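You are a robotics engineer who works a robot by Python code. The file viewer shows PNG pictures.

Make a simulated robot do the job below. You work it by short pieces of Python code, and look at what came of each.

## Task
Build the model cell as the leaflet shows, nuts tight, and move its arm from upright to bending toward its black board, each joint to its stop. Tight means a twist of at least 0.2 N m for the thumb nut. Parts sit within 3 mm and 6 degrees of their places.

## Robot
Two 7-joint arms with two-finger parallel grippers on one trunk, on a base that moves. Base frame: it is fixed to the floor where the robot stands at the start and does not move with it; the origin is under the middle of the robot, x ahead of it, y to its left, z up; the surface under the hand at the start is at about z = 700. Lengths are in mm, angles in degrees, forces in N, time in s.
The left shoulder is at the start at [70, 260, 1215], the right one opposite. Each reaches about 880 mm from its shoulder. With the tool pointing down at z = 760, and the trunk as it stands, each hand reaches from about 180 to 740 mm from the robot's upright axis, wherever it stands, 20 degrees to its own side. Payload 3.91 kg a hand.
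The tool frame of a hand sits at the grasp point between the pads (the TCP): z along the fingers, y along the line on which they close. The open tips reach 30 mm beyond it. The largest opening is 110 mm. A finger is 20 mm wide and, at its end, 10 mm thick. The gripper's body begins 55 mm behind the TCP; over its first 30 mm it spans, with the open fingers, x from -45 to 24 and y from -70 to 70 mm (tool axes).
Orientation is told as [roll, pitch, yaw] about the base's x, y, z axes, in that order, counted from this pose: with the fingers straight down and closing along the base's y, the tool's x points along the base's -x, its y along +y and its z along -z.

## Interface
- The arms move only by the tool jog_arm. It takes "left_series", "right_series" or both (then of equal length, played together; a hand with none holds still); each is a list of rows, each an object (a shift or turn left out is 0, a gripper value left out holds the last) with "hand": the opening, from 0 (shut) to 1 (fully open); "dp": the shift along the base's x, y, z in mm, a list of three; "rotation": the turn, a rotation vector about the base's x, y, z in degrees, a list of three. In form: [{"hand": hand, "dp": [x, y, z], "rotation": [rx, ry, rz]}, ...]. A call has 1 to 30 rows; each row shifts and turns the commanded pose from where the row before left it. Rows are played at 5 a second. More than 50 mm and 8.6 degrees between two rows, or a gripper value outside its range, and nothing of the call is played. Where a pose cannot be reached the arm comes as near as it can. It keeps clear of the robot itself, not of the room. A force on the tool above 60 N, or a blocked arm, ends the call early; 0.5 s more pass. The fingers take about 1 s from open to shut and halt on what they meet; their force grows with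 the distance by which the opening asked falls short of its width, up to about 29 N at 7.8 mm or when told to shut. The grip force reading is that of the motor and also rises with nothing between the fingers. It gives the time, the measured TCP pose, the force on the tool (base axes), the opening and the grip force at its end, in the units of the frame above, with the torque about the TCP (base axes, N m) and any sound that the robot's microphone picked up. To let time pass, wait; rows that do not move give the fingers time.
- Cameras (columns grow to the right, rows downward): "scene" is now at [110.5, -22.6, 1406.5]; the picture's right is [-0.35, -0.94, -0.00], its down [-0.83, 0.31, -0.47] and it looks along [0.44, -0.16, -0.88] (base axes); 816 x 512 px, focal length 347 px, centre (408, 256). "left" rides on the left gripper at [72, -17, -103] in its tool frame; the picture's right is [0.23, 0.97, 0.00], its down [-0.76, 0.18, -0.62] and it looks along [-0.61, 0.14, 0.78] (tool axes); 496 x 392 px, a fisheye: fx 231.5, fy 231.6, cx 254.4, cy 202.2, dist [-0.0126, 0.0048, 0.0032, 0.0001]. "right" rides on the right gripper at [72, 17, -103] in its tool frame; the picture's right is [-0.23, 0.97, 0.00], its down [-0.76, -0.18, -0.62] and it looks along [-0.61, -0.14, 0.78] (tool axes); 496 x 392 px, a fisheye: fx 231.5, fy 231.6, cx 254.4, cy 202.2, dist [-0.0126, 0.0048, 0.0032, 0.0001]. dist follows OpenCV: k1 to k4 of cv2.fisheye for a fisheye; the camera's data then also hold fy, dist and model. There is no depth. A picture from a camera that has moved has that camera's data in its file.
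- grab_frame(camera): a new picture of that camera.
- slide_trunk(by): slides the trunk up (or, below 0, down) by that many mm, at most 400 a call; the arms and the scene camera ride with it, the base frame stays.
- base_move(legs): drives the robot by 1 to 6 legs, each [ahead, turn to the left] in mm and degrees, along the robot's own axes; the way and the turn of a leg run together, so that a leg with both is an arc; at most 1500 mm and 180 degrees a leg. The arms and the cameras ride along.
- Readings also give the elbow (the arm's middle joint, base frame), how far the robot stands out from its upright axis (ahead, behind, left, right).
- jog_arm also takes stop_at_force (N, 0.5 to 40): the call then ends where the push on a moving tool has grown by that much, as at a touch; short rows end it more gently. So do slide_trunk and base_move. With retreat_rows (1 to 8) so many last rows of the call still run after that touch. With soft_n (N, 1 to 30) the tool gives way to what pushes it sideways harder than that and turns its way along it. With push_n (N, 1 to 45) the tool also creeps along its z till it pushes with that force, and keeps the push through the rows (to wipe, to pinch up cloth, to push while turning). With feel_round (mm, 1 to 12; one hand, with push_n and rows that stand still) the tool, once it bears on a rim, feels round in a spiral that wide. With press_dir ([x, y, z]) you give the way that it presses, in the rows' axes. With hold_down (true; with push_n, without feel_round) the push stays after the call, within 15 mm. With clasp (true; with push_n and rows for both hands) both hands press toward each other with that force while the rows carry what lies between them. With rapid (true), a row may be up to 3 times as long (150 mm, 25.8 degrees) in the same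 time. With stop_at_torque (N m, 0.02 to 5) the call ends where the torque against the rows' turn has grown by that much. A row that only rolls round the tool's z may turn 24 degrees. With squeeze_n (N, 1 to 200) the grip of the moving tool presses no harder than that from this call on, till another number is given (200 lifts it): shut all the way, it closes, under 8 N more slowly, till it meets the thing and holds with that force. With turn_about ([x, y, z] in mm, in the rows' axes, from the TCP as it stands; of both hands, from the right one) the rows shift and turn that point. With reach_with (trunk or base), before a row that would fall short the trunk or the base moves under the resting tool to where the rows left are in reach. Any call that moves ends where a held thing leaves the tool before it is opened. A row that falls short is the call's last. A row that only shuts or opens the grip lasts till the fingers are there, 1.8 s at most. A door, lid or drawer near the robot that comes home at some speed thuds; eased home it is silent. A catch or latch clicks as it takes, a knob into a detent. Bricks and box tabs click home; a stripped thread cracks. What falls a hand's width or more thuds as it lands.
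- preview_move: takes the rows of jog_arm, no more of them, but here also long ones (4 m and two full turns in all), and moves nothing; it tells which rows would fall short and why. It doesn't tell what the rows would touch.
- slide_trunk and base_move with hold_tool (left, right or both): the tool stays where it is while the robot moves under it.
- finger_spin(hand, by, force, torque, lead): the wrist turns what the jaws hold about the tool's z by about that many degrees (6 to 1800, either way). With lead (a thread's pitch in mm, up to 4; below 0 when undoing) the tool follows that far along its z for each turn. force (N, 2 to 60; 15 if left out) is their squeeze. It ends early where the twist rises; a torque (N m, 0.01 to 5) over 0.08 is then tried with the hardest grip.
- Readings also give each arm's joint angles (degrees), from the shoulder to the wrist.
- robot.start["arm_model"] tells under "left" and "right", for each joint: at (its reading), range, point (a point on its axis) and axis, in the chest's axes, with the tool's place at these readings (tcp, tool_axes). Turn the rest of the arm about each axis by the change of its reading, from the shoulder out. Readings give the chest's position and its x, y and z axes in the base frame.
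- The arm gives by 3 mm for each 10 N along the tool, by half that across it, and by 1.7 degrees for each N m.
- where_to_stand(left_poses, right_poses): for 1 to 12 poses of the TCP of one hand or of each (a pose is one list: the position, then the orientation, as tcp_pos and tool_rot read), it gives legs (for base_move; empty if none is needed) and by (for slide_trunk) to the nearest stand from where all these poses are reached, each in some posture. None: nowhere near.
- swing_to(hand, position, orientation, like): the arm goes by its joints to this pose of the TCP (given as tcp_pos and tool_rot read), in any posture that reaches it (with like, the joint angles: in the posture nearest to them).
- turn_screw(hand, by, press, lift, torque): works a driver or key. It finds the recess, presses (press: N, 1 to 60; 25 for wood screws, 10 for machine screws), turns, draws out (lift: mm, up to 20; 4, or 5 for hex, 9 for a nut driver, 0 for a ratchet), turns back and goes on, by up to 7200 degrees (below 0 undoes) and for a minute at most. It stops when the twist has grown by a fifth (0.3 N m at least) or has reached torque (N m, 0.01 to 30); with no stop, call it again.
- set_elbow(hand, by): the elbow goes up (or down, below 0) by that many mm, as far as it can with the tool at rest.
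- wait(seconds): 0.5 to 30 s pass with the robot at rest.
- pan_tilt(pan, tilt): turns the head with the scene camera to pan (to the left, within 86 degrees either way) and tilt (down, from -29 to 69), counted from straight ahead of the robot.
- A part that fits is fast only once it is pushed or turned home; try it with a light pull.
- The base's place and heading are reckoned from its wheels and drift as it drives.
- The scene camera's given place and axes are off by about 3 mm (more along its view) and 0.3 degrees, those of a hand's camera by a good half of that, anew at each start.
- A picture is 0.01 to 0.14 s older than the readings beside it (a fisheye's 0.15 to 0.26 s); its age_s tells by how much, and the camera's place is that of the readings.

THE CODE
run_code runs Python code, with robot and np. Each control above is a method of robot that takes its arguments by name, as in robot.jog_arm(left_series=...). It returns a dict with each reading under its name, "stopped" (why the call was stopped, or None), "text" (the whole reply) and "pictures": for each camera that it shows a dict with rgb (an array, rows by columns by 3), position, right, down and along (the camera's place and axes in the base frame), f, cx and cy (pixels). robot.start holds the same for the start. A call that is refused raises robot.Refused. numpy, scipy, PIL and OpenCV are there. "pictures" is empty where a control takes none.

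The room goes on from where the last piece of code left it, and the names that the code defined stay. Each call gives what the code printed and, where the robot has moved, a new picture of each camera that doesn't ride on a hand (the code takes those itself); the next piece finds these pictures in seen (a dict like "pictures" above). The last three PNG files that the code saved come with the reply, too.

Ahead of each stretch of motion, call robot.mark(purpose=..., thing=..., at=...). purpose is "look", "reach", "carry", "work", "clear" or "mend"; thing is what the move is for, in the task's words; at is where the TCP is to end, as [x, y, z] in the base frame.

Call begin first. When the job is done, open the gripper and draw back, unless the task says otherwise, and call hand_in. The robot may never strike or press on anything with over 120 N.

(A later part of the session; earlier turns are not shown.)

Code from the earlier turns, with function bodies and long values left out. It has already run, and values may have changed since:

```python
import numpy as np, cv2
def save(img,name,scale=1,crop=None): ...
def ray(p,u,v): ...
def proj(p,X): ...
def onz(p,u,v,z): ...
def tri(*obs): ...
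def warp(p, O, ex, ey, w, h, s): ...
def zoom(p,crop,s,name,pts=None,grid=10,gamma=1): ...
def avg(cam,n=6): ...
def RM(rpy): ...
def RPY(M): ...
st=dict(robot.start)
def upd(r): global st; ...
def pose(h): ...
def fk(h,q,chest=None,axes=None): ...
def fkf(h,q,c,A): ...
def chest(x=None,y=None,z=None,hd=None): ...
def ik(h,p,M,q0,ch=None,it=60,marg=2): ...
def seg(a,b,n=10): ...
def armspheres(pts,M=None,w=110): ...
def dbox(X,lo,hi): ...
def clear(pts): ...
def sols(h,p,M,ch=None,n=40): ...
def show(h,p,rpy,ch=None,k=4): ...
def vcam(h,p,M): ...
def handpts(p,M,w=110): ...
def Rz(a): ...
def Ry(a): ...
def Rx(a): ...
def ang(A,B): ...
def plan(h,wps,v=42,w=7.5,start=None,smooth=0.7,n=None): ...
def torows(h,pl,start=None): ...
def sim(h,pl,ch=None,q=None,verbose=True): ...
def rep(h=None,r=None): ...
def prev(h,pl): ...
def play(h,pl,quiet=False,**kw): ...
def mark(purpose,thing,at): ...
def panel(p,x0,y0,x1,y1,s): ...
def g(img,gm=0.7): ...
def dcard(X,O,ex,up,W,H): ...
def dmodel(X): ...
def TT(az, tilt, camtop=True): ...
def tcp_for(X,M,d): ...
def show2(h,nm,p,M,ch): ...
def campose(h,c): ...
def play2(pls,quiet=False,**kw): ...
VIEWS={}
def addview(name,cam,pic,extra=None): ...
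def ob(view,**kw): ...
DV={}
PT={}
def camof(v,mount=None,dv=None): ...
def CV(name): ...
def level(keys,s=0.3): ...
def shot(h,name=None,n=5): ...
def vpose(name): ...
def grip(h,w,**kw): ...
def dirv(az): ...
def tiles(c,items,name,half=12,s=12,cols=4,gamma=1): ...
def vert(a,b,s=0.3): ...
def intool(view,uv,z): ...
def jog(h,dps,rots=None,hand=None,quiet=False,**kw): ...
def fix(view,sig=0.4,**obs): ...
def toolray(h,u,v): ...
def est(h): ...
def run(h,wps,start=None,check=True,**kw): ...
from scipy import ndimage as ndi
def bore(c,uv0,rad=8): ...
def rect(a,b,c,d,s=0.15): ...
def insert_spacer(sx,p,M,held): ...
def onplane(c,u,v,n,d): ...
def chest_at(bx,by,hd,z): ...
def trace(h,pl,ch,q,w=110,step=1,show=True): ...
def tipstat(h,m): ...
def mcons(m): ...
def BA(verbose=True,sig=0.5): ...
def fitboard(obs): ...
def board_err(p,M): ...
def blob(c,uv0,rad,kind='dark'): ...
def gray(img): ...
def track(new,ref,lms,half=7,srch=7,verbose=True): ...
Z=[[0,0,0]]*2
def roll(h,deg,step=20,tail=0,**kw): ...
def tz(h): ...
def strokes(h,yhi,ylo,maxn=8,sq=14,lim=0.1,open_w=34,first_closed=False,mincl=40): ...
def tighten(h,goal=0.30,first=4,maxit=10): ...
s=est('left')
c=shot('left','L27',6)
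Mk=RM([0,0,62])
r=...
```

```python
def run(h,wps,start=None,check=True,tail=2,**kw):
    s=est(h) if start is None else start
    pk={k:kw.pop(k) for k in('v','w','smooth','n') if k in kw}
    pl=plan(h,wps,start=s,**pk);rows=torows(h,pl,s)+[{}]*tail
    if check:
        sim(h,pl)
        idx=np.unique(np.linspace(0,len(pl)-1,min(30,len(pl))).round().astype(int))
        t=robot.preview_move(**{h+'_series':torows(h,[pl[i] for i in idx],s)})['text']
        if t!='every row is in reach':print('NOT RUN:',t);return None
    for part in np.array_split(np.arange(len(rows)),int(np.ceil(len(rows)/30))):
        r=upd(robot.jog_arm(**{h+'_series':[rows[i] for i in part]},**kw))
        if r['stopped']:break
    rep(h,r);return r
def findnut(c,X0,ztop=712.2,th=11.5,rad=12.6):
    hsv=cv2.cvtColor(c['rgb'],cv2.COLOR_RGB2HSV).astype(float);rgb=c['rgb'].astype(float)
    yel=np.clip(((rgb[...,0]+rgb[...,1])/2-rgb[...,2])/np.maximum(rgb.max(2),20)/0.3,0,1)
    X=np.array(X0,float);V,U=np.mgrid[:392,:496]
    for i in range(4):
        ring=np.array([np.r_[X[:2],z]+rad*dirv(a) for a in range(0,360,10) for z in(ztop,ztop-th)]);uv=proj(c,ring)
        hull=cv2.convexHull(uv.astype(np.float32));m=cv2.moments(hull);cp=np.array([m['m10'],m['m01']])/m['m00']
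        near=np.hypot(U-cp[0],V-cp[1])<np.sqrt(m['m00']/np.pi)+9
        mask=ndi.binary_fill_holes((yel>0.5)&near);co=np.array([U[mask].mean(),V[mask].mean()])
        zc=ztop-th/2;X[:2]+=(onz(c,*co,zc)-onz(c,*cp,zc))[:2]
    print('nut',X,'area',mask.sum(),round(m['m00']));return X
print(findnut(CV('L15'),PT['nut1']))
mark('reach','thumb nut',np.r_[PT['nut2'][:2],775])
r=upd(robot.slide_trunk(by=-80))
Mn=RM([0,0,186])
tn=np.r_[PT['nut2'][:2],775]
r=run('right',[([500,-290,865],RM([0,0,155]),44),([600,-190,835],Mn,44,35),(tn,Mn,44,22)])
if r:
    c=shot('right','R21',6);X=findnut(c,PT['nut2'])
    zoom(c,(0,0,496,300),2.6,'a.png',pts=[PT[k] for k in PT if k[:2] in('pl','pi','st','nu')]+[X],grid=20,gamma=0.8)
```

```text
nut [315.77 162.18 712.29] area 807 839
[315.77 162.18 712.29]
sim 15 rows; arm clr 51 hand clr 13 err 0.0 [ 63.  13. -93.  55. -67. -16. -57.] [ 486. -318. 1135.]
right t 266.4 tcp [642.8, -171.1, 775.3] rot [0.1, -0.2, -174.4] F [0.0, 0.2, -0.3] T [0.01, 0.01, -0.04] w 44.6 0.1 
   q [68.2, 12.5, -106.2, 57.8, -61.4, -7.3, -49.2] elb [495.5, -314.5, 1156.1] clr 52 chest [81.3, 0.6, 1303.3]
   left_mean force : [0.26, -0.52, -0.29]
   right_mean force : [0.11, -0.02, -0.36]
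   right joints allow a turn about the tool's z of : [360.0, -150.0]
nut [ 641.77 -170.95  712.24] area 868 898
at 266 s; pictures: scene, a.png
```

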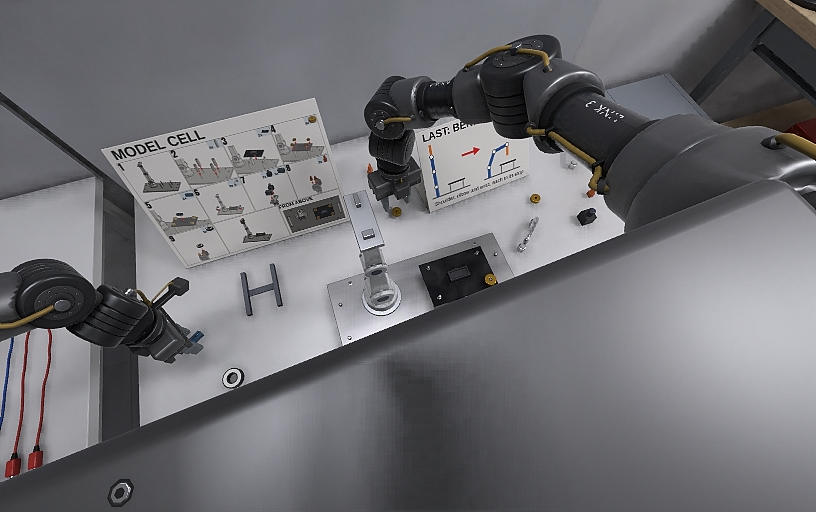

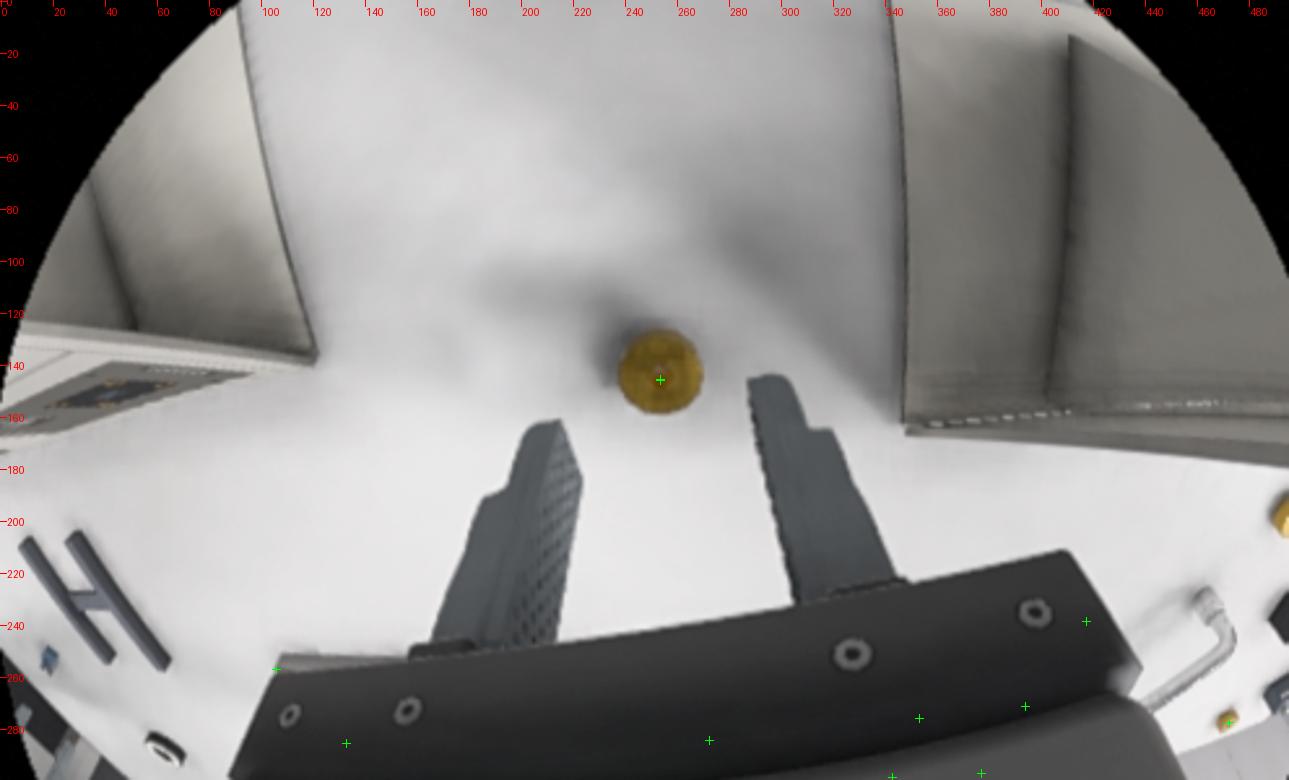

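```python
def picknut(h,view,X):
    p,M=vpose(view);tn=np.r_[X[:2],732.5];d=tn-p
    jog(h,[[d[0],d[1],d[2]*0.35],[0,0,d[2]*0.35],[0,0,d[2]*0.2],[0,0,d[2]*0.1]],hand=[42,40,38,38],quiet=True)
    r=upd(robot.jog_arm(**{h+'_series':[{},{'hand':0}]},squeeze_n=200));rep(h,r)
    c=shot(h,view+'g',8);p,M=vpose(view+'g')
    zt=p[2]-712.2
    Xg=findnut(c,p+M@[0,0,zt]);nT=M.T@(Xg-p);print('nut in tool',nT)
    zoom(c,(218,138,286,202),12,'c.png',pts=[Xg+12.5*dirv(a) for a in range(0,360,20)]+[Xg],gamma=0.6)
    return nT
nutT=picknut('right','R21',X)
s=est('right')
t1=np.r_[PT['stud_FL_t'][:2]-17*dirv(6)[:2],826]
mark('carry','thumb nut',t1)
r=run('right',[(s[0]+[-8,0,55],Mn,None,22),([570,-182,835],Mn,None,32),(t1+[30,-4,14],Mn,None,32),(t1,Mn,None,14)],start=s)
c=shot('right','R22',8)
zoom(c,(0,0,496,300),2.6,'a.png',pts=[PT[k] for k in PT if k[:2] in('pl','pi','st','Pb')],grid=20,gamma=0.8)
tiles(c,[(k,PT[k]) for k in['stud_FL_t','stud_FR_t','plateFL','plateFR','PbFL','PbFR','pinLF','pinRF']],'b.png',gamma=0.7)
```

```text
right t 268.6 tcp [640.3, -170.9, 732.1] rot [0.2, -0.2, -174.1] F [0.1, -1.4, -0.8] T [0.04, -0.01, -0.03] w 24.4 28.9 
   q [64.1, 8.6, -108.5, 47.3, -56.8, -4.6, -54.4] elb [488.9, -288.7, 1132.6] clr 45 chest [81.3, 0.6, 1303.3]
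   left_mean force : [0.15, -0.09, 0.26]
   right_mean force : [0.14, -0.29, -0.17]
   right joints allow a turn about the tool's z of : [360.0, -140.0]
nut [ 640.4  -171.64  712.2 ] area 1424 1414
nut in tool [-0.27 -0.04 20.4 ]
sim 13 rows; arm clr 42 hand clr 13 err 0.0 [  65.   26. -106.  117.  -76.  -32.   -6.] [ 468. -396. 1146.]
right t 271.7 tcp [421.9, -170.5, 826.8] rot [-0.2, 0.3, -174.1] F [-1.0, 0.8, -0.6] T [0.01, 0.01, 0.02] w 24.4 28.9 
   q [70.7, 23.5, -114.7, 117.7, -68.4, -30.8, -3.8] elb [483.6, -384.0, 1172.1] clr 40 chest [81.3, 0.4, 1302.9]
   left_mean force : [-0.43, 0.25, 0.17]
   right_mean force : [-0.52, 0.24, -0.4]
   right joints allow a turn about the tool's z of : [180.0, -170.0]
at 272 s; pictures: scene, c.png, a.png, b.png
```

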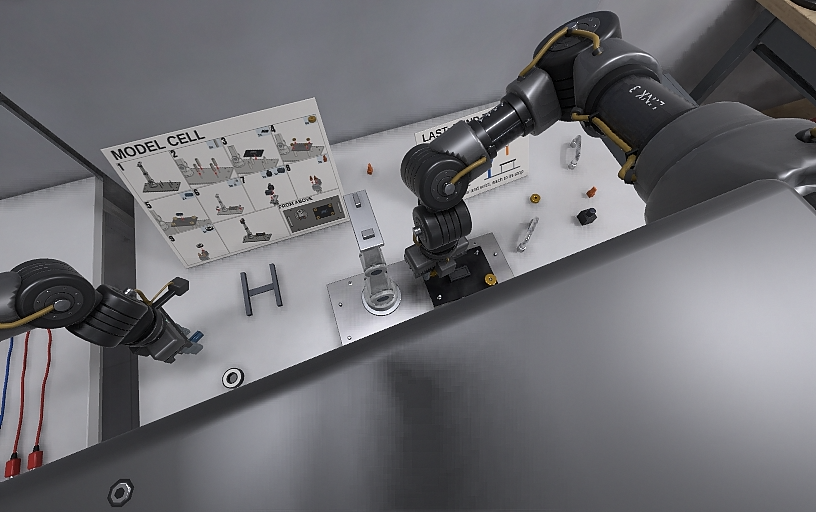

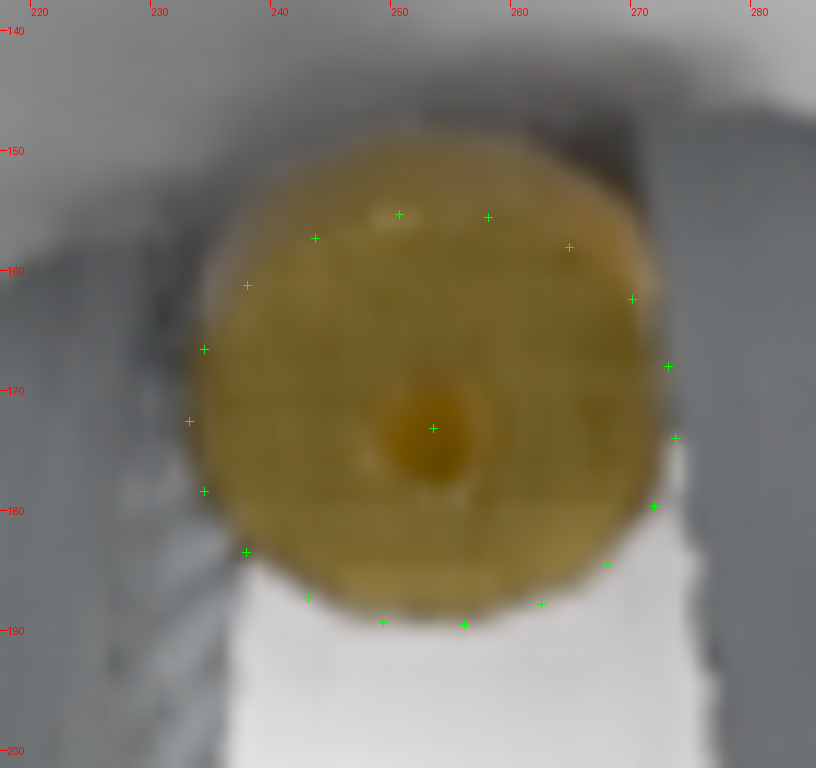

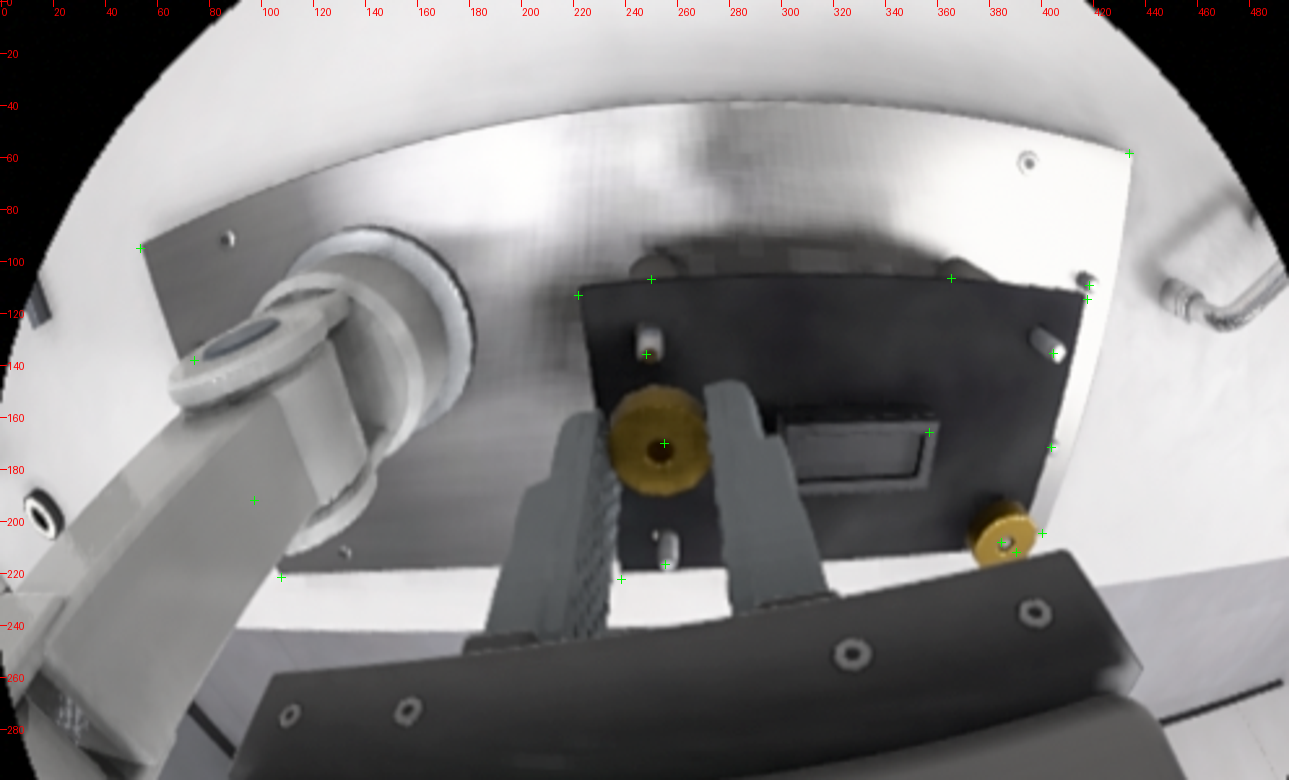

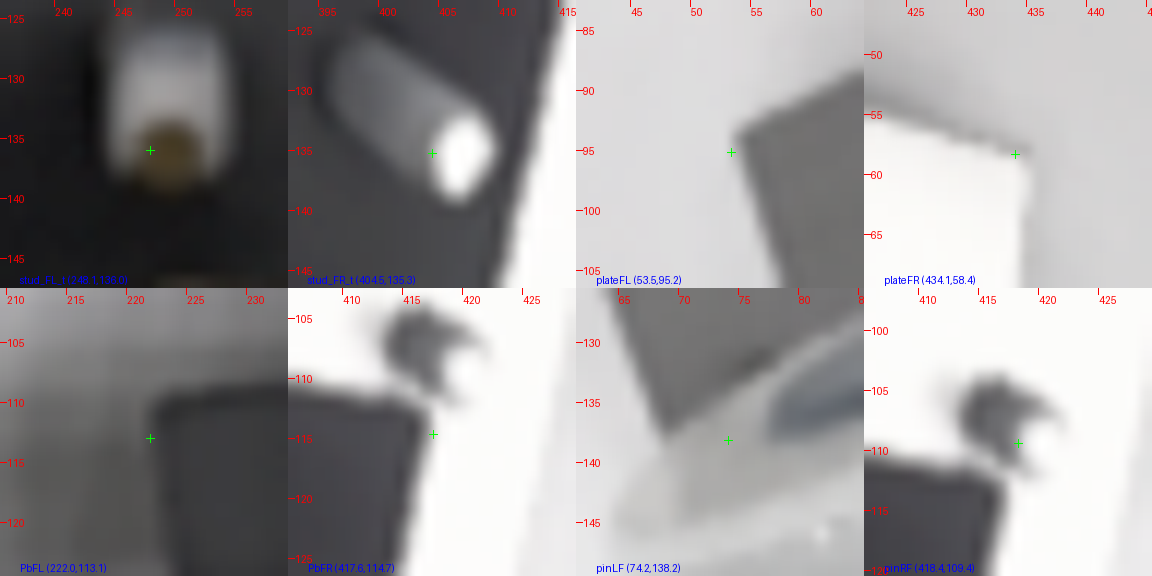

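```python
VIEWS['R22']['sig']=[3]*3+[.15]*2+[.3]
p,M=fix('R22',sig=0.4,stud_FL_t=(249.5,136.8),stud_FR_t=(407,135.8),plateFL=(53.6,93.5),plateFR=(435.3,58.3),pinRF=(420,109.3))
def setnut(h,view,uv,nutT,LM):
    p,M=vpose(view);nb=np.r_[nutT[:2],nutT[2]+11.8];tg=onz(CV(view),*uv,786.6);d=tg+[0,0,2.5]-(p+M@nb);print('stud',tg,'move',d)
    mark('work','thumb nut',p+d+[0,0,-12])
    jog(h,[d*0.45,d*0.4,d*0.15]+Z,quiet=True)
    shot(h,view+'a',6);DV[view+'a']=DV[view];p,M=track(view+'a',view,LM);e=tg-(p+M@nb);print('left to go',e)
    pre=[[e[0],e[1],0]] if np.hypot(*e[:2])>0.4 else []
    r=jog(h,pre+[[0,0,-1]]*12,stop_at_force=3)
    print('dropped',p[2]-DV[view+'a'][2]-est(h)[0][2])
    return r
LM=dict(stud_FR_t=(407,135.8),plateFL=(53.6,93.5),plateFR=(435.3,58.3),PbFL=(222,109.6),PbFR=(417.2,112.3),s1=(87,92,711),s2=(395,62,711))
r=setnut('right','R22',(249.5,136.8),nutT,LM)
z0=st['right_tcp_pos'][2]
r=roll('right',168,14,tail=2,push_n=4);print('sank',z0-st['right_tcp_pos'][2])
c=shot('right','R23',6);zoom(c,(218,138,286,202),12,'c.png',gamma=0.6)
```

```text
fix R22 [-0.35  1.04 -1.16  0.07  0.1   0.1 ] res [ 0.2 -0.9 -0.4 -0.  -0.3  0.9  0.5  0.3 -0.1  0.4]
stud [ 439.01 -169.41  786.6 ] move [16.91  0.53 -3.99]
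track R22a [-0.62  3.49 -0.71 -0.4   0.2   0.15] {'stud_FR_t': (0.99, [0.9, -0.7]), 'plateFL': (1.0, [0.0, -0.0]), 'plateFR': (0.99, [-0.4, 0.0]), 'PbFL': (0.89, [-5.0, 0.0]), 'PbFR': (0.82, [-0.0, 0.6]), 's1': (0.97, [0.5, -0.0]), 's2': (0.97, [0.3, 0.0])}
left to go [-0.01 -2.57 -2.98]
right t 274.5 tcp [441.0, -171.9, 819.6] rot [-0.2, 0.3, -174.1] F [-0.7, 0.9, 0.3] T [-0.07, -0.02, -0.02] w 24.4 28.9 
   q [70.5, 24.1, -113.8, 113.8, -66.9, -29.2, -8.6] elb [482.5, -391.7, 1172.5] clr 44 chest [81.2, 0.6, 1302.8]
STOPPED stopped in row 6 (right hand): the force on the tool changed by as much as was asked; the commanded pose now lies on the row's line, as far along as the tool got
   right joints allow a turn about the tool's z of : [180.0, -170.0]
   stopped in row 6 (right hand) : the force on the tool changed by as much as was asked; the commanded pose now lies on the row's line, as far along as the tool got
dropped 2.5270023928499086
right t 277.5 tcp [440.3, -172.1, 819.9] rot [0.2, -0.3, 17.9] F [-0.5, -0.5, 3.3] T [0.02, 0.03, 0.0] w 24.1 28.7 
   q [59.4, 27.0, -96.4, 112.6, -81.0, -33.2, 156.6] elb [452.0, -405.6, 1120.6] clr 44 chest [81.0, 0.7, 1302.9]
   left_mean force : [-0.26, -0.27, -0.39]
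   right_mean force : [-0.37, -0.02, 2.98]
   right joints allow a turn about the tool's z of : [10.0, -340.0]
sank -0.2999999999999545
at 278 s; pictures: scene, c.png
```

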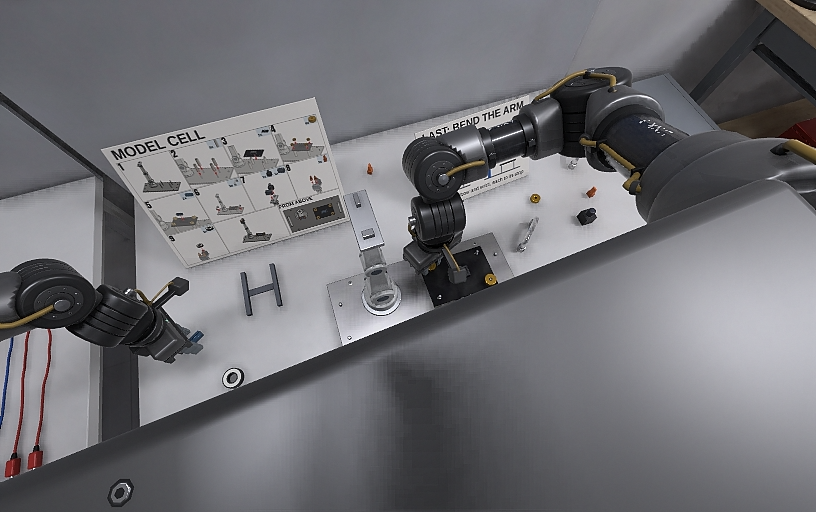

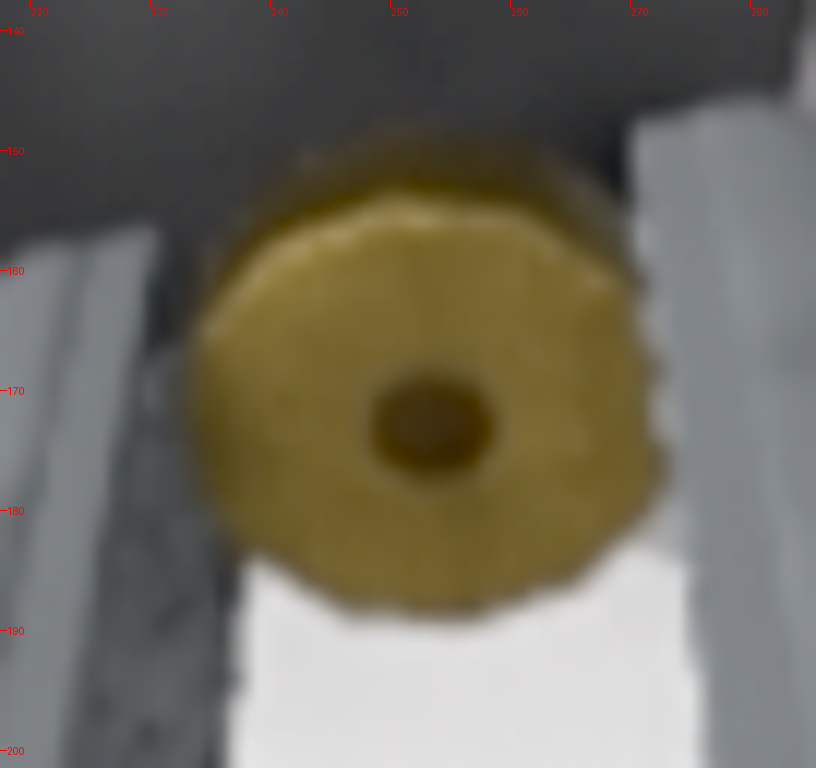

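```python
LM2={k:v for k,v in LM.items() if k not in('PbFL','PbFR')}
DV['R22a']=DV['R22'];p,M=track('R22a','R22',LM2);nb=np.r_[nutT[:2],nutT[2]+11.8];tg=onz(CV('R22'),249.5,136.8,786.6);print(tg-(p+M@nb))
c=CV('R23')
zoom(c,(0,0,496,300),2.6,'a.png',pts=[PT[k] for k in PT if k[:2] in('pl','pi','st')],grid=20,gamma=0.8)
tiles(c,[(k,PT[k]) for k in['stud_NL_t','stud_FR_t','stud_NR_t','plateFR','pinRF','pinRN','pinLN','plateNL']],'b.png',gamma=0.7)
```

```text
track R22a [-0.95  1.15 -1.24  0.08  0.11  0.13] {'stud_FR_t': (0.98, [0.0, -0.0]), 'plateFL': (1.0, [-0.0, -0.1]), 'plateFR': (0.99, [-0.0, 0.0]), 's1': (0.97, [-0.0, 0.1]), 's2': (0.97, [0.0, 0.0])}
[ 0.27 -0.5  -2.45]
at 278 s; pictures: a.png, b.png
```

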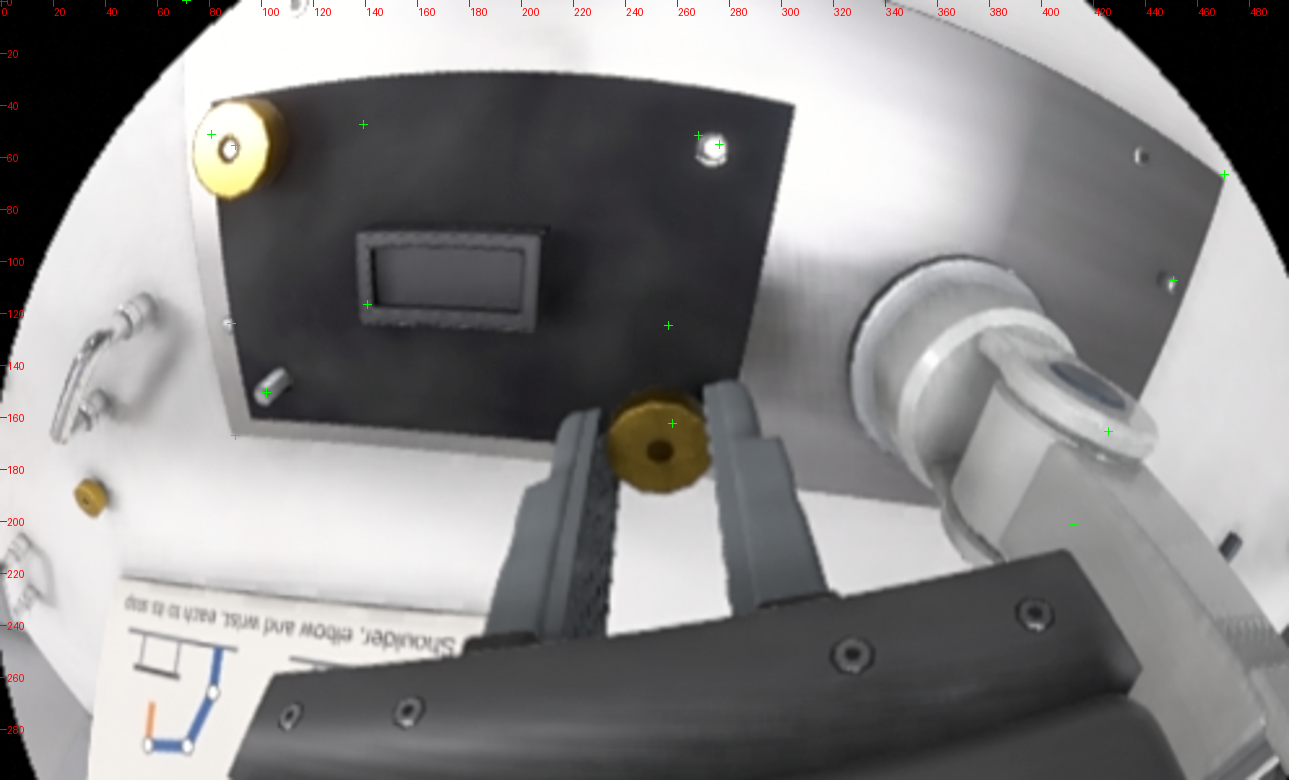

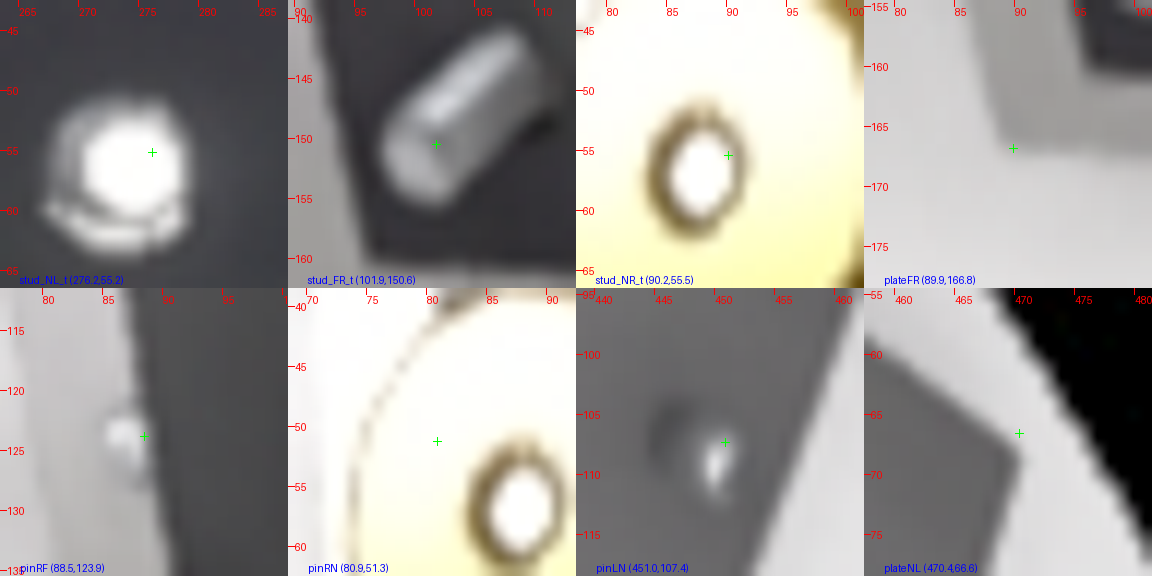

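```python
VIEWS['R23']['sig']=[3]*3+[.15]*2+[.3]
p,M=fix('R23',sig=0.4,stud_NL_t=(274.6,56.4),stud_FR_t=(100,152.2),stud_NR_t=(87.9,56.8),plateFR=(89.4,167.3),plateNL=(470.8,68.3))
e=PT['stud_FL_t']-(p+M@nb);print(e,RPY(M))
e2=np.array([0.3,2.05]);e[:2]=(e[:2]+e2)/2 if np.linalg.norm(e[:2]-e2)<1.5 else e[:2]
mark('mend','thumb nut',p+[e[0],e[1],-7])
jog('right',[[e[0]/2,e[1]/2,1.2],[e[0]/2,e[1]/2,0]]+[[0,0,0]]*7,[[0,0,0]]*2+[[0,0,23.5]]*7,quiet=True)
z0=st['right_tcp_pos'][2]
r=roll('right',165,14,tail=2,push_n=4);print('sank',z0-st['right_tcp_pos'][2])
c=shot('right','R24',6);zoom(c,(218,138,286,202),12,'c.png',gamma=0.6)
```

```text
fix R23 [-0.88  1.18 -1.43 -0.1  -0.01  0.17] res [-0.   0.2  0.1 -0.2  0.2 -0.  -0.5  0.2  0.1 -0.3]
[ 0.44  1.76 -0.12] [-0.06 -0.36 18.06]
right t 282.8 tcp [441.6, -169.8, 811.2] rot [-0.3, 0.4, 17.4] F [0.4, -2.0, 4.0] T [0.05, 0.02, 0.02] w 22.7 29.5 
   q [61.4, 25.8, -100.8, 110.6, -77.1, -31.9, 156.3] elb [459.1, -397.0, 1130.0] clr 40 chest [81.2, 0.6, 1303.2]
   left_mean force : [-0.01, -0.25, -0.09]
   right_mean force : [0.79, -1.33, 2.66]
   right joints allow a turn about the tool's z of : [10.0, -340.0]
sank 7.5
at 283 s; pictures: scene, c.png
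```

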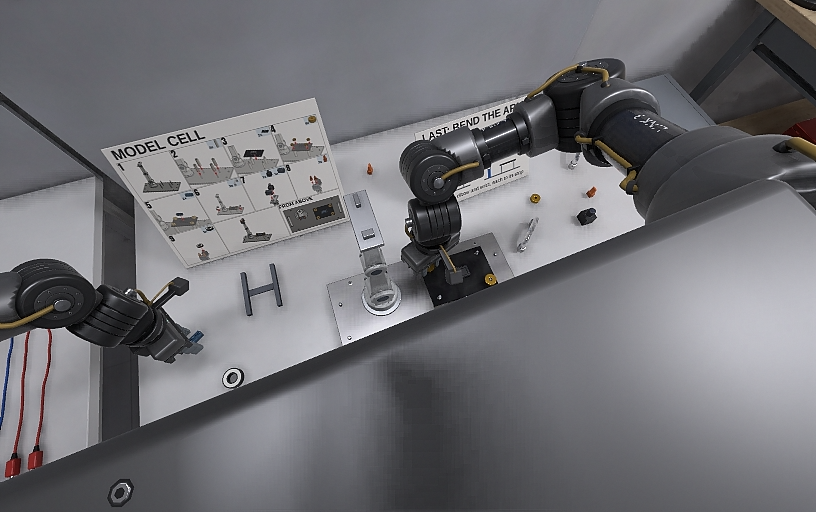

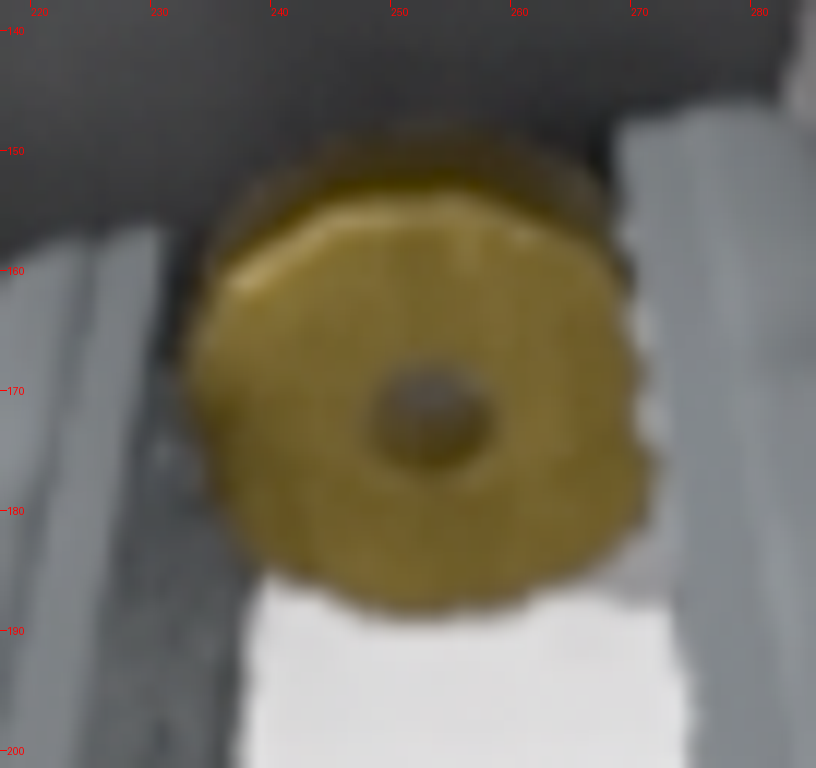

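```python
def back(h,yhi,dz=0,open_w=34):
    span=(yhi-st[h+'_tool_rot'][2])%360;n=int(np.ceil(span/23.5))
    r=upd(robot.jog_arm(**{h+'_series':[{'hand':open_w/110,'dp':[0,0,dz]} if dz==0 else {'hand':open_w/110}]+([{'dp':[0,0,dz]}] if dz else [])+[{'rotation':[0,0,span/n]}]*n}))
    cl=clear(fk(h,st[h+'_joint angles'])[0]);print('   back, clr %.0f'%cl,st[h+'_tcp_pos'],st[h+'_tool_rot'],r['stopped']);return (not r['stopped']),cl
def rundown(h,yhi,ylo,zlow,maxn=12,mincl=28):
    tot=0
    for i in range(maxn):
        dz=-1.0 if (i in(1,3) and st[h+'_tcp_pos'][2]>zlow+1) else 0
        ok,cl=back(h,yhi,dz)
        if not ok or cl<mincl:return False
        y0=st[h+'_tool_rot'][2];span=(y0-ylo)%360;n=int(np.ceil(span/23.5))
        r=upd(robot.jog_arm(**{h+'_series':[{'hand':0}]+[{'rotation':[0,0,-span/n]}]*n},squeeze_n=14,stop_at_torque=0.1))
        went=(y0-st[h+'_tool_rot'][2]+20)%360-20;tot+=went
        print(i,'t',st['time'],'went %.0f total %.0f'%(went,tot),'F',st[h+'_force'],'T',st[h+'_ft_torque'],'w',st[h+'_grip_width'],'q3,7',st[h+'_joint angles'][2],st[h+'_joint angles'][6],r['stopped'])
        if r['stopped']:
            if span-went<30:back(h,st[h+'_tool_rot'][2]+46)
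            return True
    return False
ok=rundown('right',183,15,808)
if ok:
    r=upd(robot.jog_arm(right_series=[{'hand':0},{}],squeeze_n=200))
    t=tighten('right',first=6)
```

```text
back, clr 40 [440.1, -169.0, 809.6] [-0.4, 0.4, -176.6] None
0 t 288.4 went 169 total 169 F [-3.0, -3.0, 0.7] T [0.0, 0.12, 0.01] w 24.5 q3,7 -106.8 160.2 None
   back, clr 42 [440.7, -169.4, 809.8] [-0.3, 0.6, -176.4] None
1 t 294.9 went 169 total 338 F [-1.6, -2.8, -0.6] T [-0.01, 0.06, 0.03] w 24.5 q3,7 -106.6 160.6 None
   back, clr 41 [441.1, -167.7, 809.7] [-0.4, 0.5, -176.8] None
2 t 300.1 went 168 total 506 F [-6.0, -4.3, 0.9] T [-0.05, 0.03, 0.03] w 23.0 q3,7 -106.0 160.0 None
   back, clr 41 [440.8, -168.6, 808.9] [-0.3, 0.4, -176.7] None
3 t 306.6 went 169 total 675 F [-4.6, 0.7, -0.1] T [-0.08, 0.06, 0.03] w 24.4 q3,7 -105.0 160.0 None
   back, clr 40 [440.8, -169.5, 809.5] [-0.2, 0.4, -176.5] None
4 t 312.0 went 169 total 844 F [-1.3, -1.1, 0.4] T [-0.1, 0.06, 0.06] w 24.8 q3,7 -105.9 159.5 None
   back, clr 40 [441.3, -168.2, 808.3] [-0.4, 0.4, -177.0] None
5 t 317.7 went 168 total 1012 F [-2.0, -2.9, 0.3] T [0.02, 0.05, 0.02] w 23.2 q3,7 -107.8 160.4 None
   back, clr 41 [441.0, -169.4, 808.9] [-0.4, 0.4, -176.7] None
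6 t 322.8 went 168 total 1180 F [-3.8, -1.0, 0.3] T [-0.03, 0.06, 0.02] w 24.0 q3,7 -107.7 159.4 None
   back, clr 40 [441.0, -169.1, 809.4] [-0.2, 0.3, -176.6] None
7 t 329.1 went 169 total 1349 F [-1.1, -2.5, 0.4] T [-0.02, 0.04, 0.01] w 24.8 q3,7 -107.6 160.3 None
   back, clr 42 [439.8, -169.9, 807.9] [-0.5, 0.4, -176.9] None
8 t 333.7 went 72 total 1421 F [0.2, -2.0, 0.3] T [-0.04, -0.07, -0.05] w 23.4 q3,7 -116.1 65.7 stopped in row 6 (right hand): the torque grew by the amount asked; the commanded pose is now the measured one
step 6.0 [-0.4, 0.6, 105.3] [-0.02, 0.0, 0.23] 0.230 [0.3, -0.1, 0.4] 22.9 None []
step 3.9 [-0.5, 0.7, 101.4] [0.03, -0.02, 0.18] 0.180 [-0.3, 1.2, 0.3] 22.9 None []
step 6.7 [-0.4, 0.7, 95.1] [-0.03, 0.0, 0.29] 0.290 [0.3, -0.9, -0.7] 22.9 None []
at 337 s; pictures: scene
```

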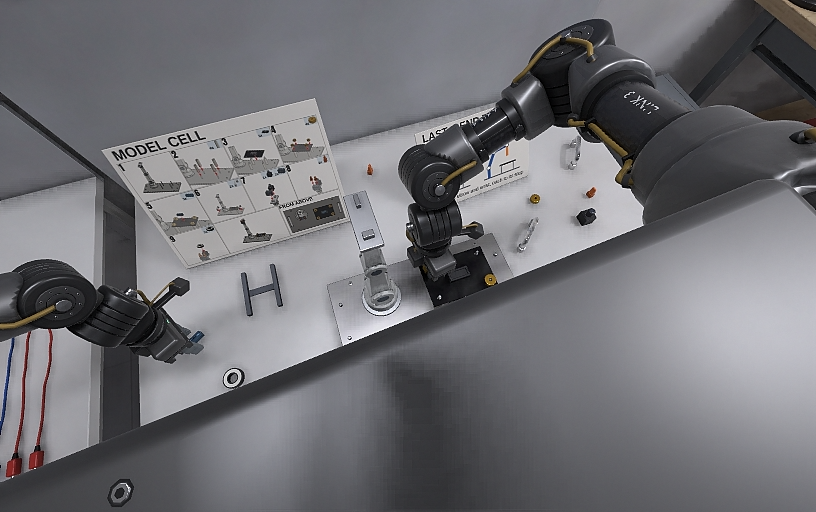

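```python
r=upd(robot.jog_arm(right_series=[{'rotation':[0,0,-1.5]}]*2+[{}]));print(st['right_tool_rot'],st['right_ft_torque'],r['stopped'])
r=upd(robot.wait(seconds=0.5));print(st['right_ft_torque'])
def leave_to_nut(h,key,yaw,via):
    s=est(h);mark('clear','thumb nut',s[0]+[0,0,40]);grip(h,40)
    c=shot(h,None,4);zoom(c,(150,60,360,240),4,'b.png',gamma=0.55)
    Mn=RM([0,0,yaw]);tn=np.r_[PT[key][:2],775];mark('reach','thumb nut',tn)
    y0=st[h+'_tool_rot'][2]%360
    r=run(h,[(s[0]+[0,0,30],None,None,15),(via,RM([0,0,y0+(yaw-y0)*0.55]),44),(tn+[0,0,35],Mn,44,35),(tn,Mn,44,20)],start=s)
    return r
r=leave_to_nut('right','nut3',183,[480,-350,855])
if r:
    c=shot('right','R25',6);X=findnut(c,PT['nut3'])
    zoom(c,(0,0,496,300),2.6,'a.png',pts=[PT[k] for k in PT if k[:2] in('pl','pi','st','nu')]+[X],grid=20,gamma=0.8)
```

```text
[-0.3, 0.8, 92.3] [0.0, 0.01, 0.33] None
[-0.02, -0.12, 0.23]
right t 338.6 tcp [440.4, -170.3, 808.0] rot [-0.4, 0.9, 91.4] F [-0.6, -0.8, 0.5] T [0.02, 0.01, -0.02] w 39.7 0.1 
   q [69.2, 22.8, -114.8, 111.2, -66.2, -29.8, 85.1] elb [484.1, -377.9, 1165.6] clr 38 chest [81.4, -0.1, 1304.7]
   left_mean force : [-0.08, -0.11, 0.06]
   right_mean force : [-0.02, -0.22, 0.23]
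   right joints allow a turn about the tool's z of : [90.0, -260.0]
sim 18 rows; arm clr 39 hand clr 45 err 0.0 [  74.   52. -128.   72.  -39.    4.  -68.] [ 388. -544. 1219.]
right t 342.7 tcp [542.8, -525.4, 773.6] rot [-0.1, -0.2, -177.5] F [-0.1, 0.2, 0.0] T [-0.02, -0.01, 0.0] w 43.8 0.1 
   q [72.0, 52.7, -123.0, 71.2, -41.7, 3.4, -69.2] elb [386.0, -546.1, 1214.0] clr 101 chest [81.6, -0.5, 1306.2]
   left_mean force : [-0.55, -0.21, 0.01]
   right_mean force : [-0.3, -0.17, 0.28]
   right joints allow a turn about the tool's z of : [270.0, -110.0]
nut [ 541.96 -526.92  712.3 ] area 849 897
at 343 s; pictures: scene, b.png, a.png
```

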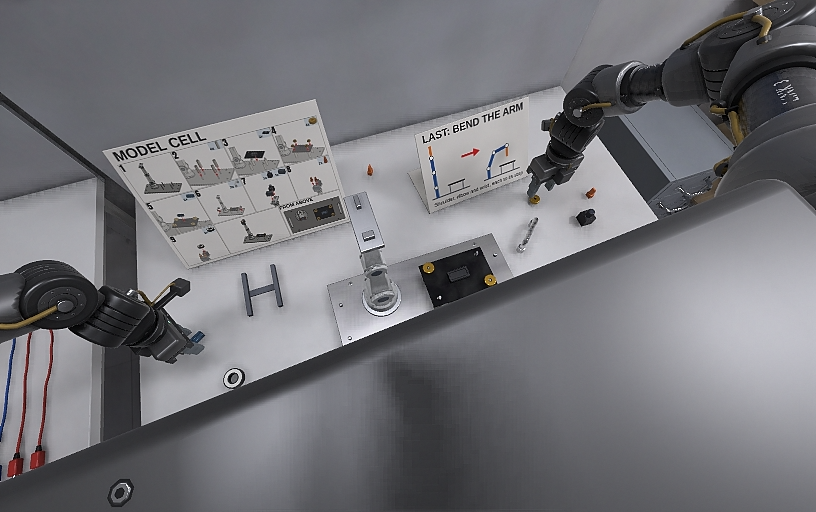

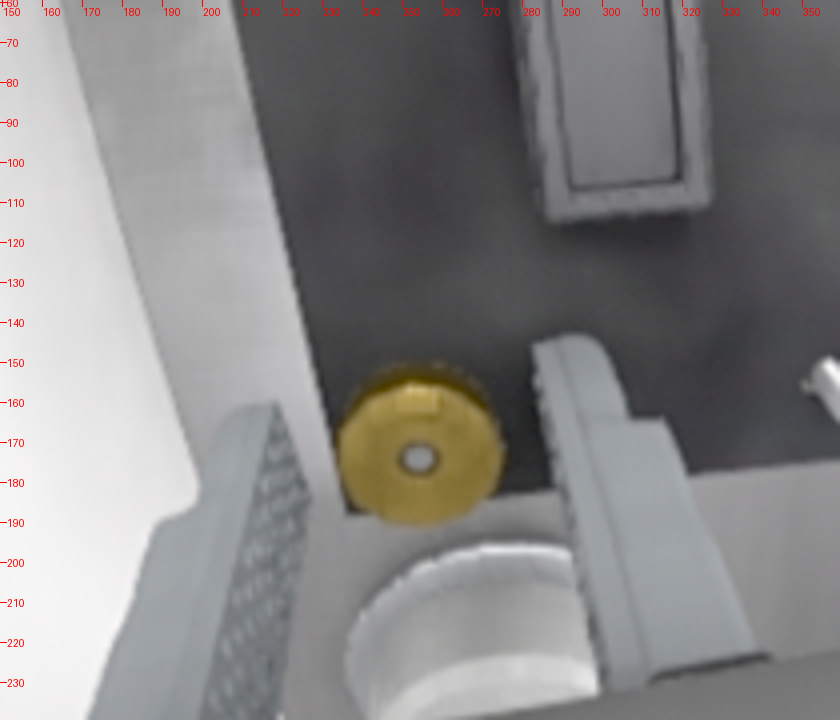

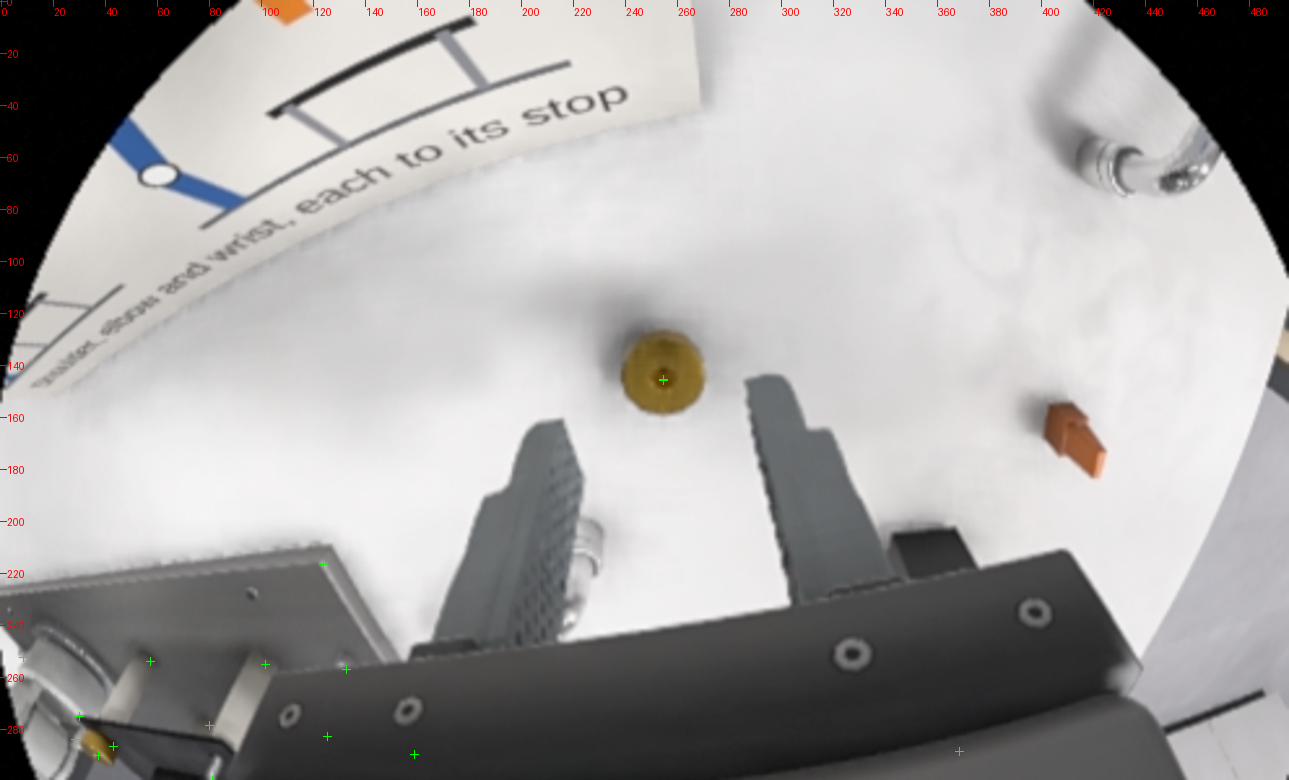

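```python
Mn=RM([0,0,183])
nutT=picknut('right','R25',X)
s=est('right')
t1=np.r_[PT['stud_FR_t'][:2]-17*dirv(3)[:2],826]
mark('carry','thumb nut',t1)
r=run('right',[(s[0]+[-5,5,60],Mn,None,22),([490,-450,840],Mn,None,35),(t1+[10,-30,14],Mn,None,32),(t1,Mn,None,14)],start=s)
c=shot('right','R26',8)
tiles(c,[(k,PT[k]) for k in['stud_FR_t','stud_FL_t','plateFL','plateFR','stud_NL_t','stud_NR_t','pinRN','pinRF']],'b.png',gamma=0.7)
```

```text
right t 344.8 tcp [539.8, -526.6, 733.3] rot [-0.1, -0.3, -177.6] F [0.8, 0.0, 0.3] T [-0.02, 0.02, 0.05] w 24.4 29.0 
   q [65.7, 48.7, -122.6, 63.2, -37.2, 5.7, -70.2] elb [390.5, -529.0, 1179.4] clr 86 chest [81.4, -0.6, 1306.2]
   left_mean force : [0.14, -0.09, -0.2]
   right_mean force : [-0.18, 0.03, 0.26]
   right joints allow a turn about the tool's z of : [360.0, -110.0]
nut [ 541.87 -527.09  712.2 ] area 1459 1426
nut in tool [ 1.12 -0.02 20.55]
sim 15 rows; arm clr 88 hand clr 37 err 0.0 [  73.   43. -121.  120.  -58.  -31.  -21.] [ 430. -497. 1205.]
right t 348.3 tcp [416.3, -285.8, 825.8] rot [0.1, 0.1, -177.1] F [0.6, 0.4, -0.3] T [0.0, 0.0, 0.01] w 24.4 28.7 
   q [73.7, 42.2, -121.2, 121.0, -57.7, -31.3, -19.8] elb [432.1, -499.1, 1206.0] clr 157 chest [81.2, -0.4, 1304.4]
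   left_mean force : [0.02, 0.04, 0.04]
   right_mean force : [-0.07, 0.15, -0.18]
   right joints allow a turn about the tool's z of : [190.0, -150.0]
at 348 s; pictures: scene, c.png, b.png
```

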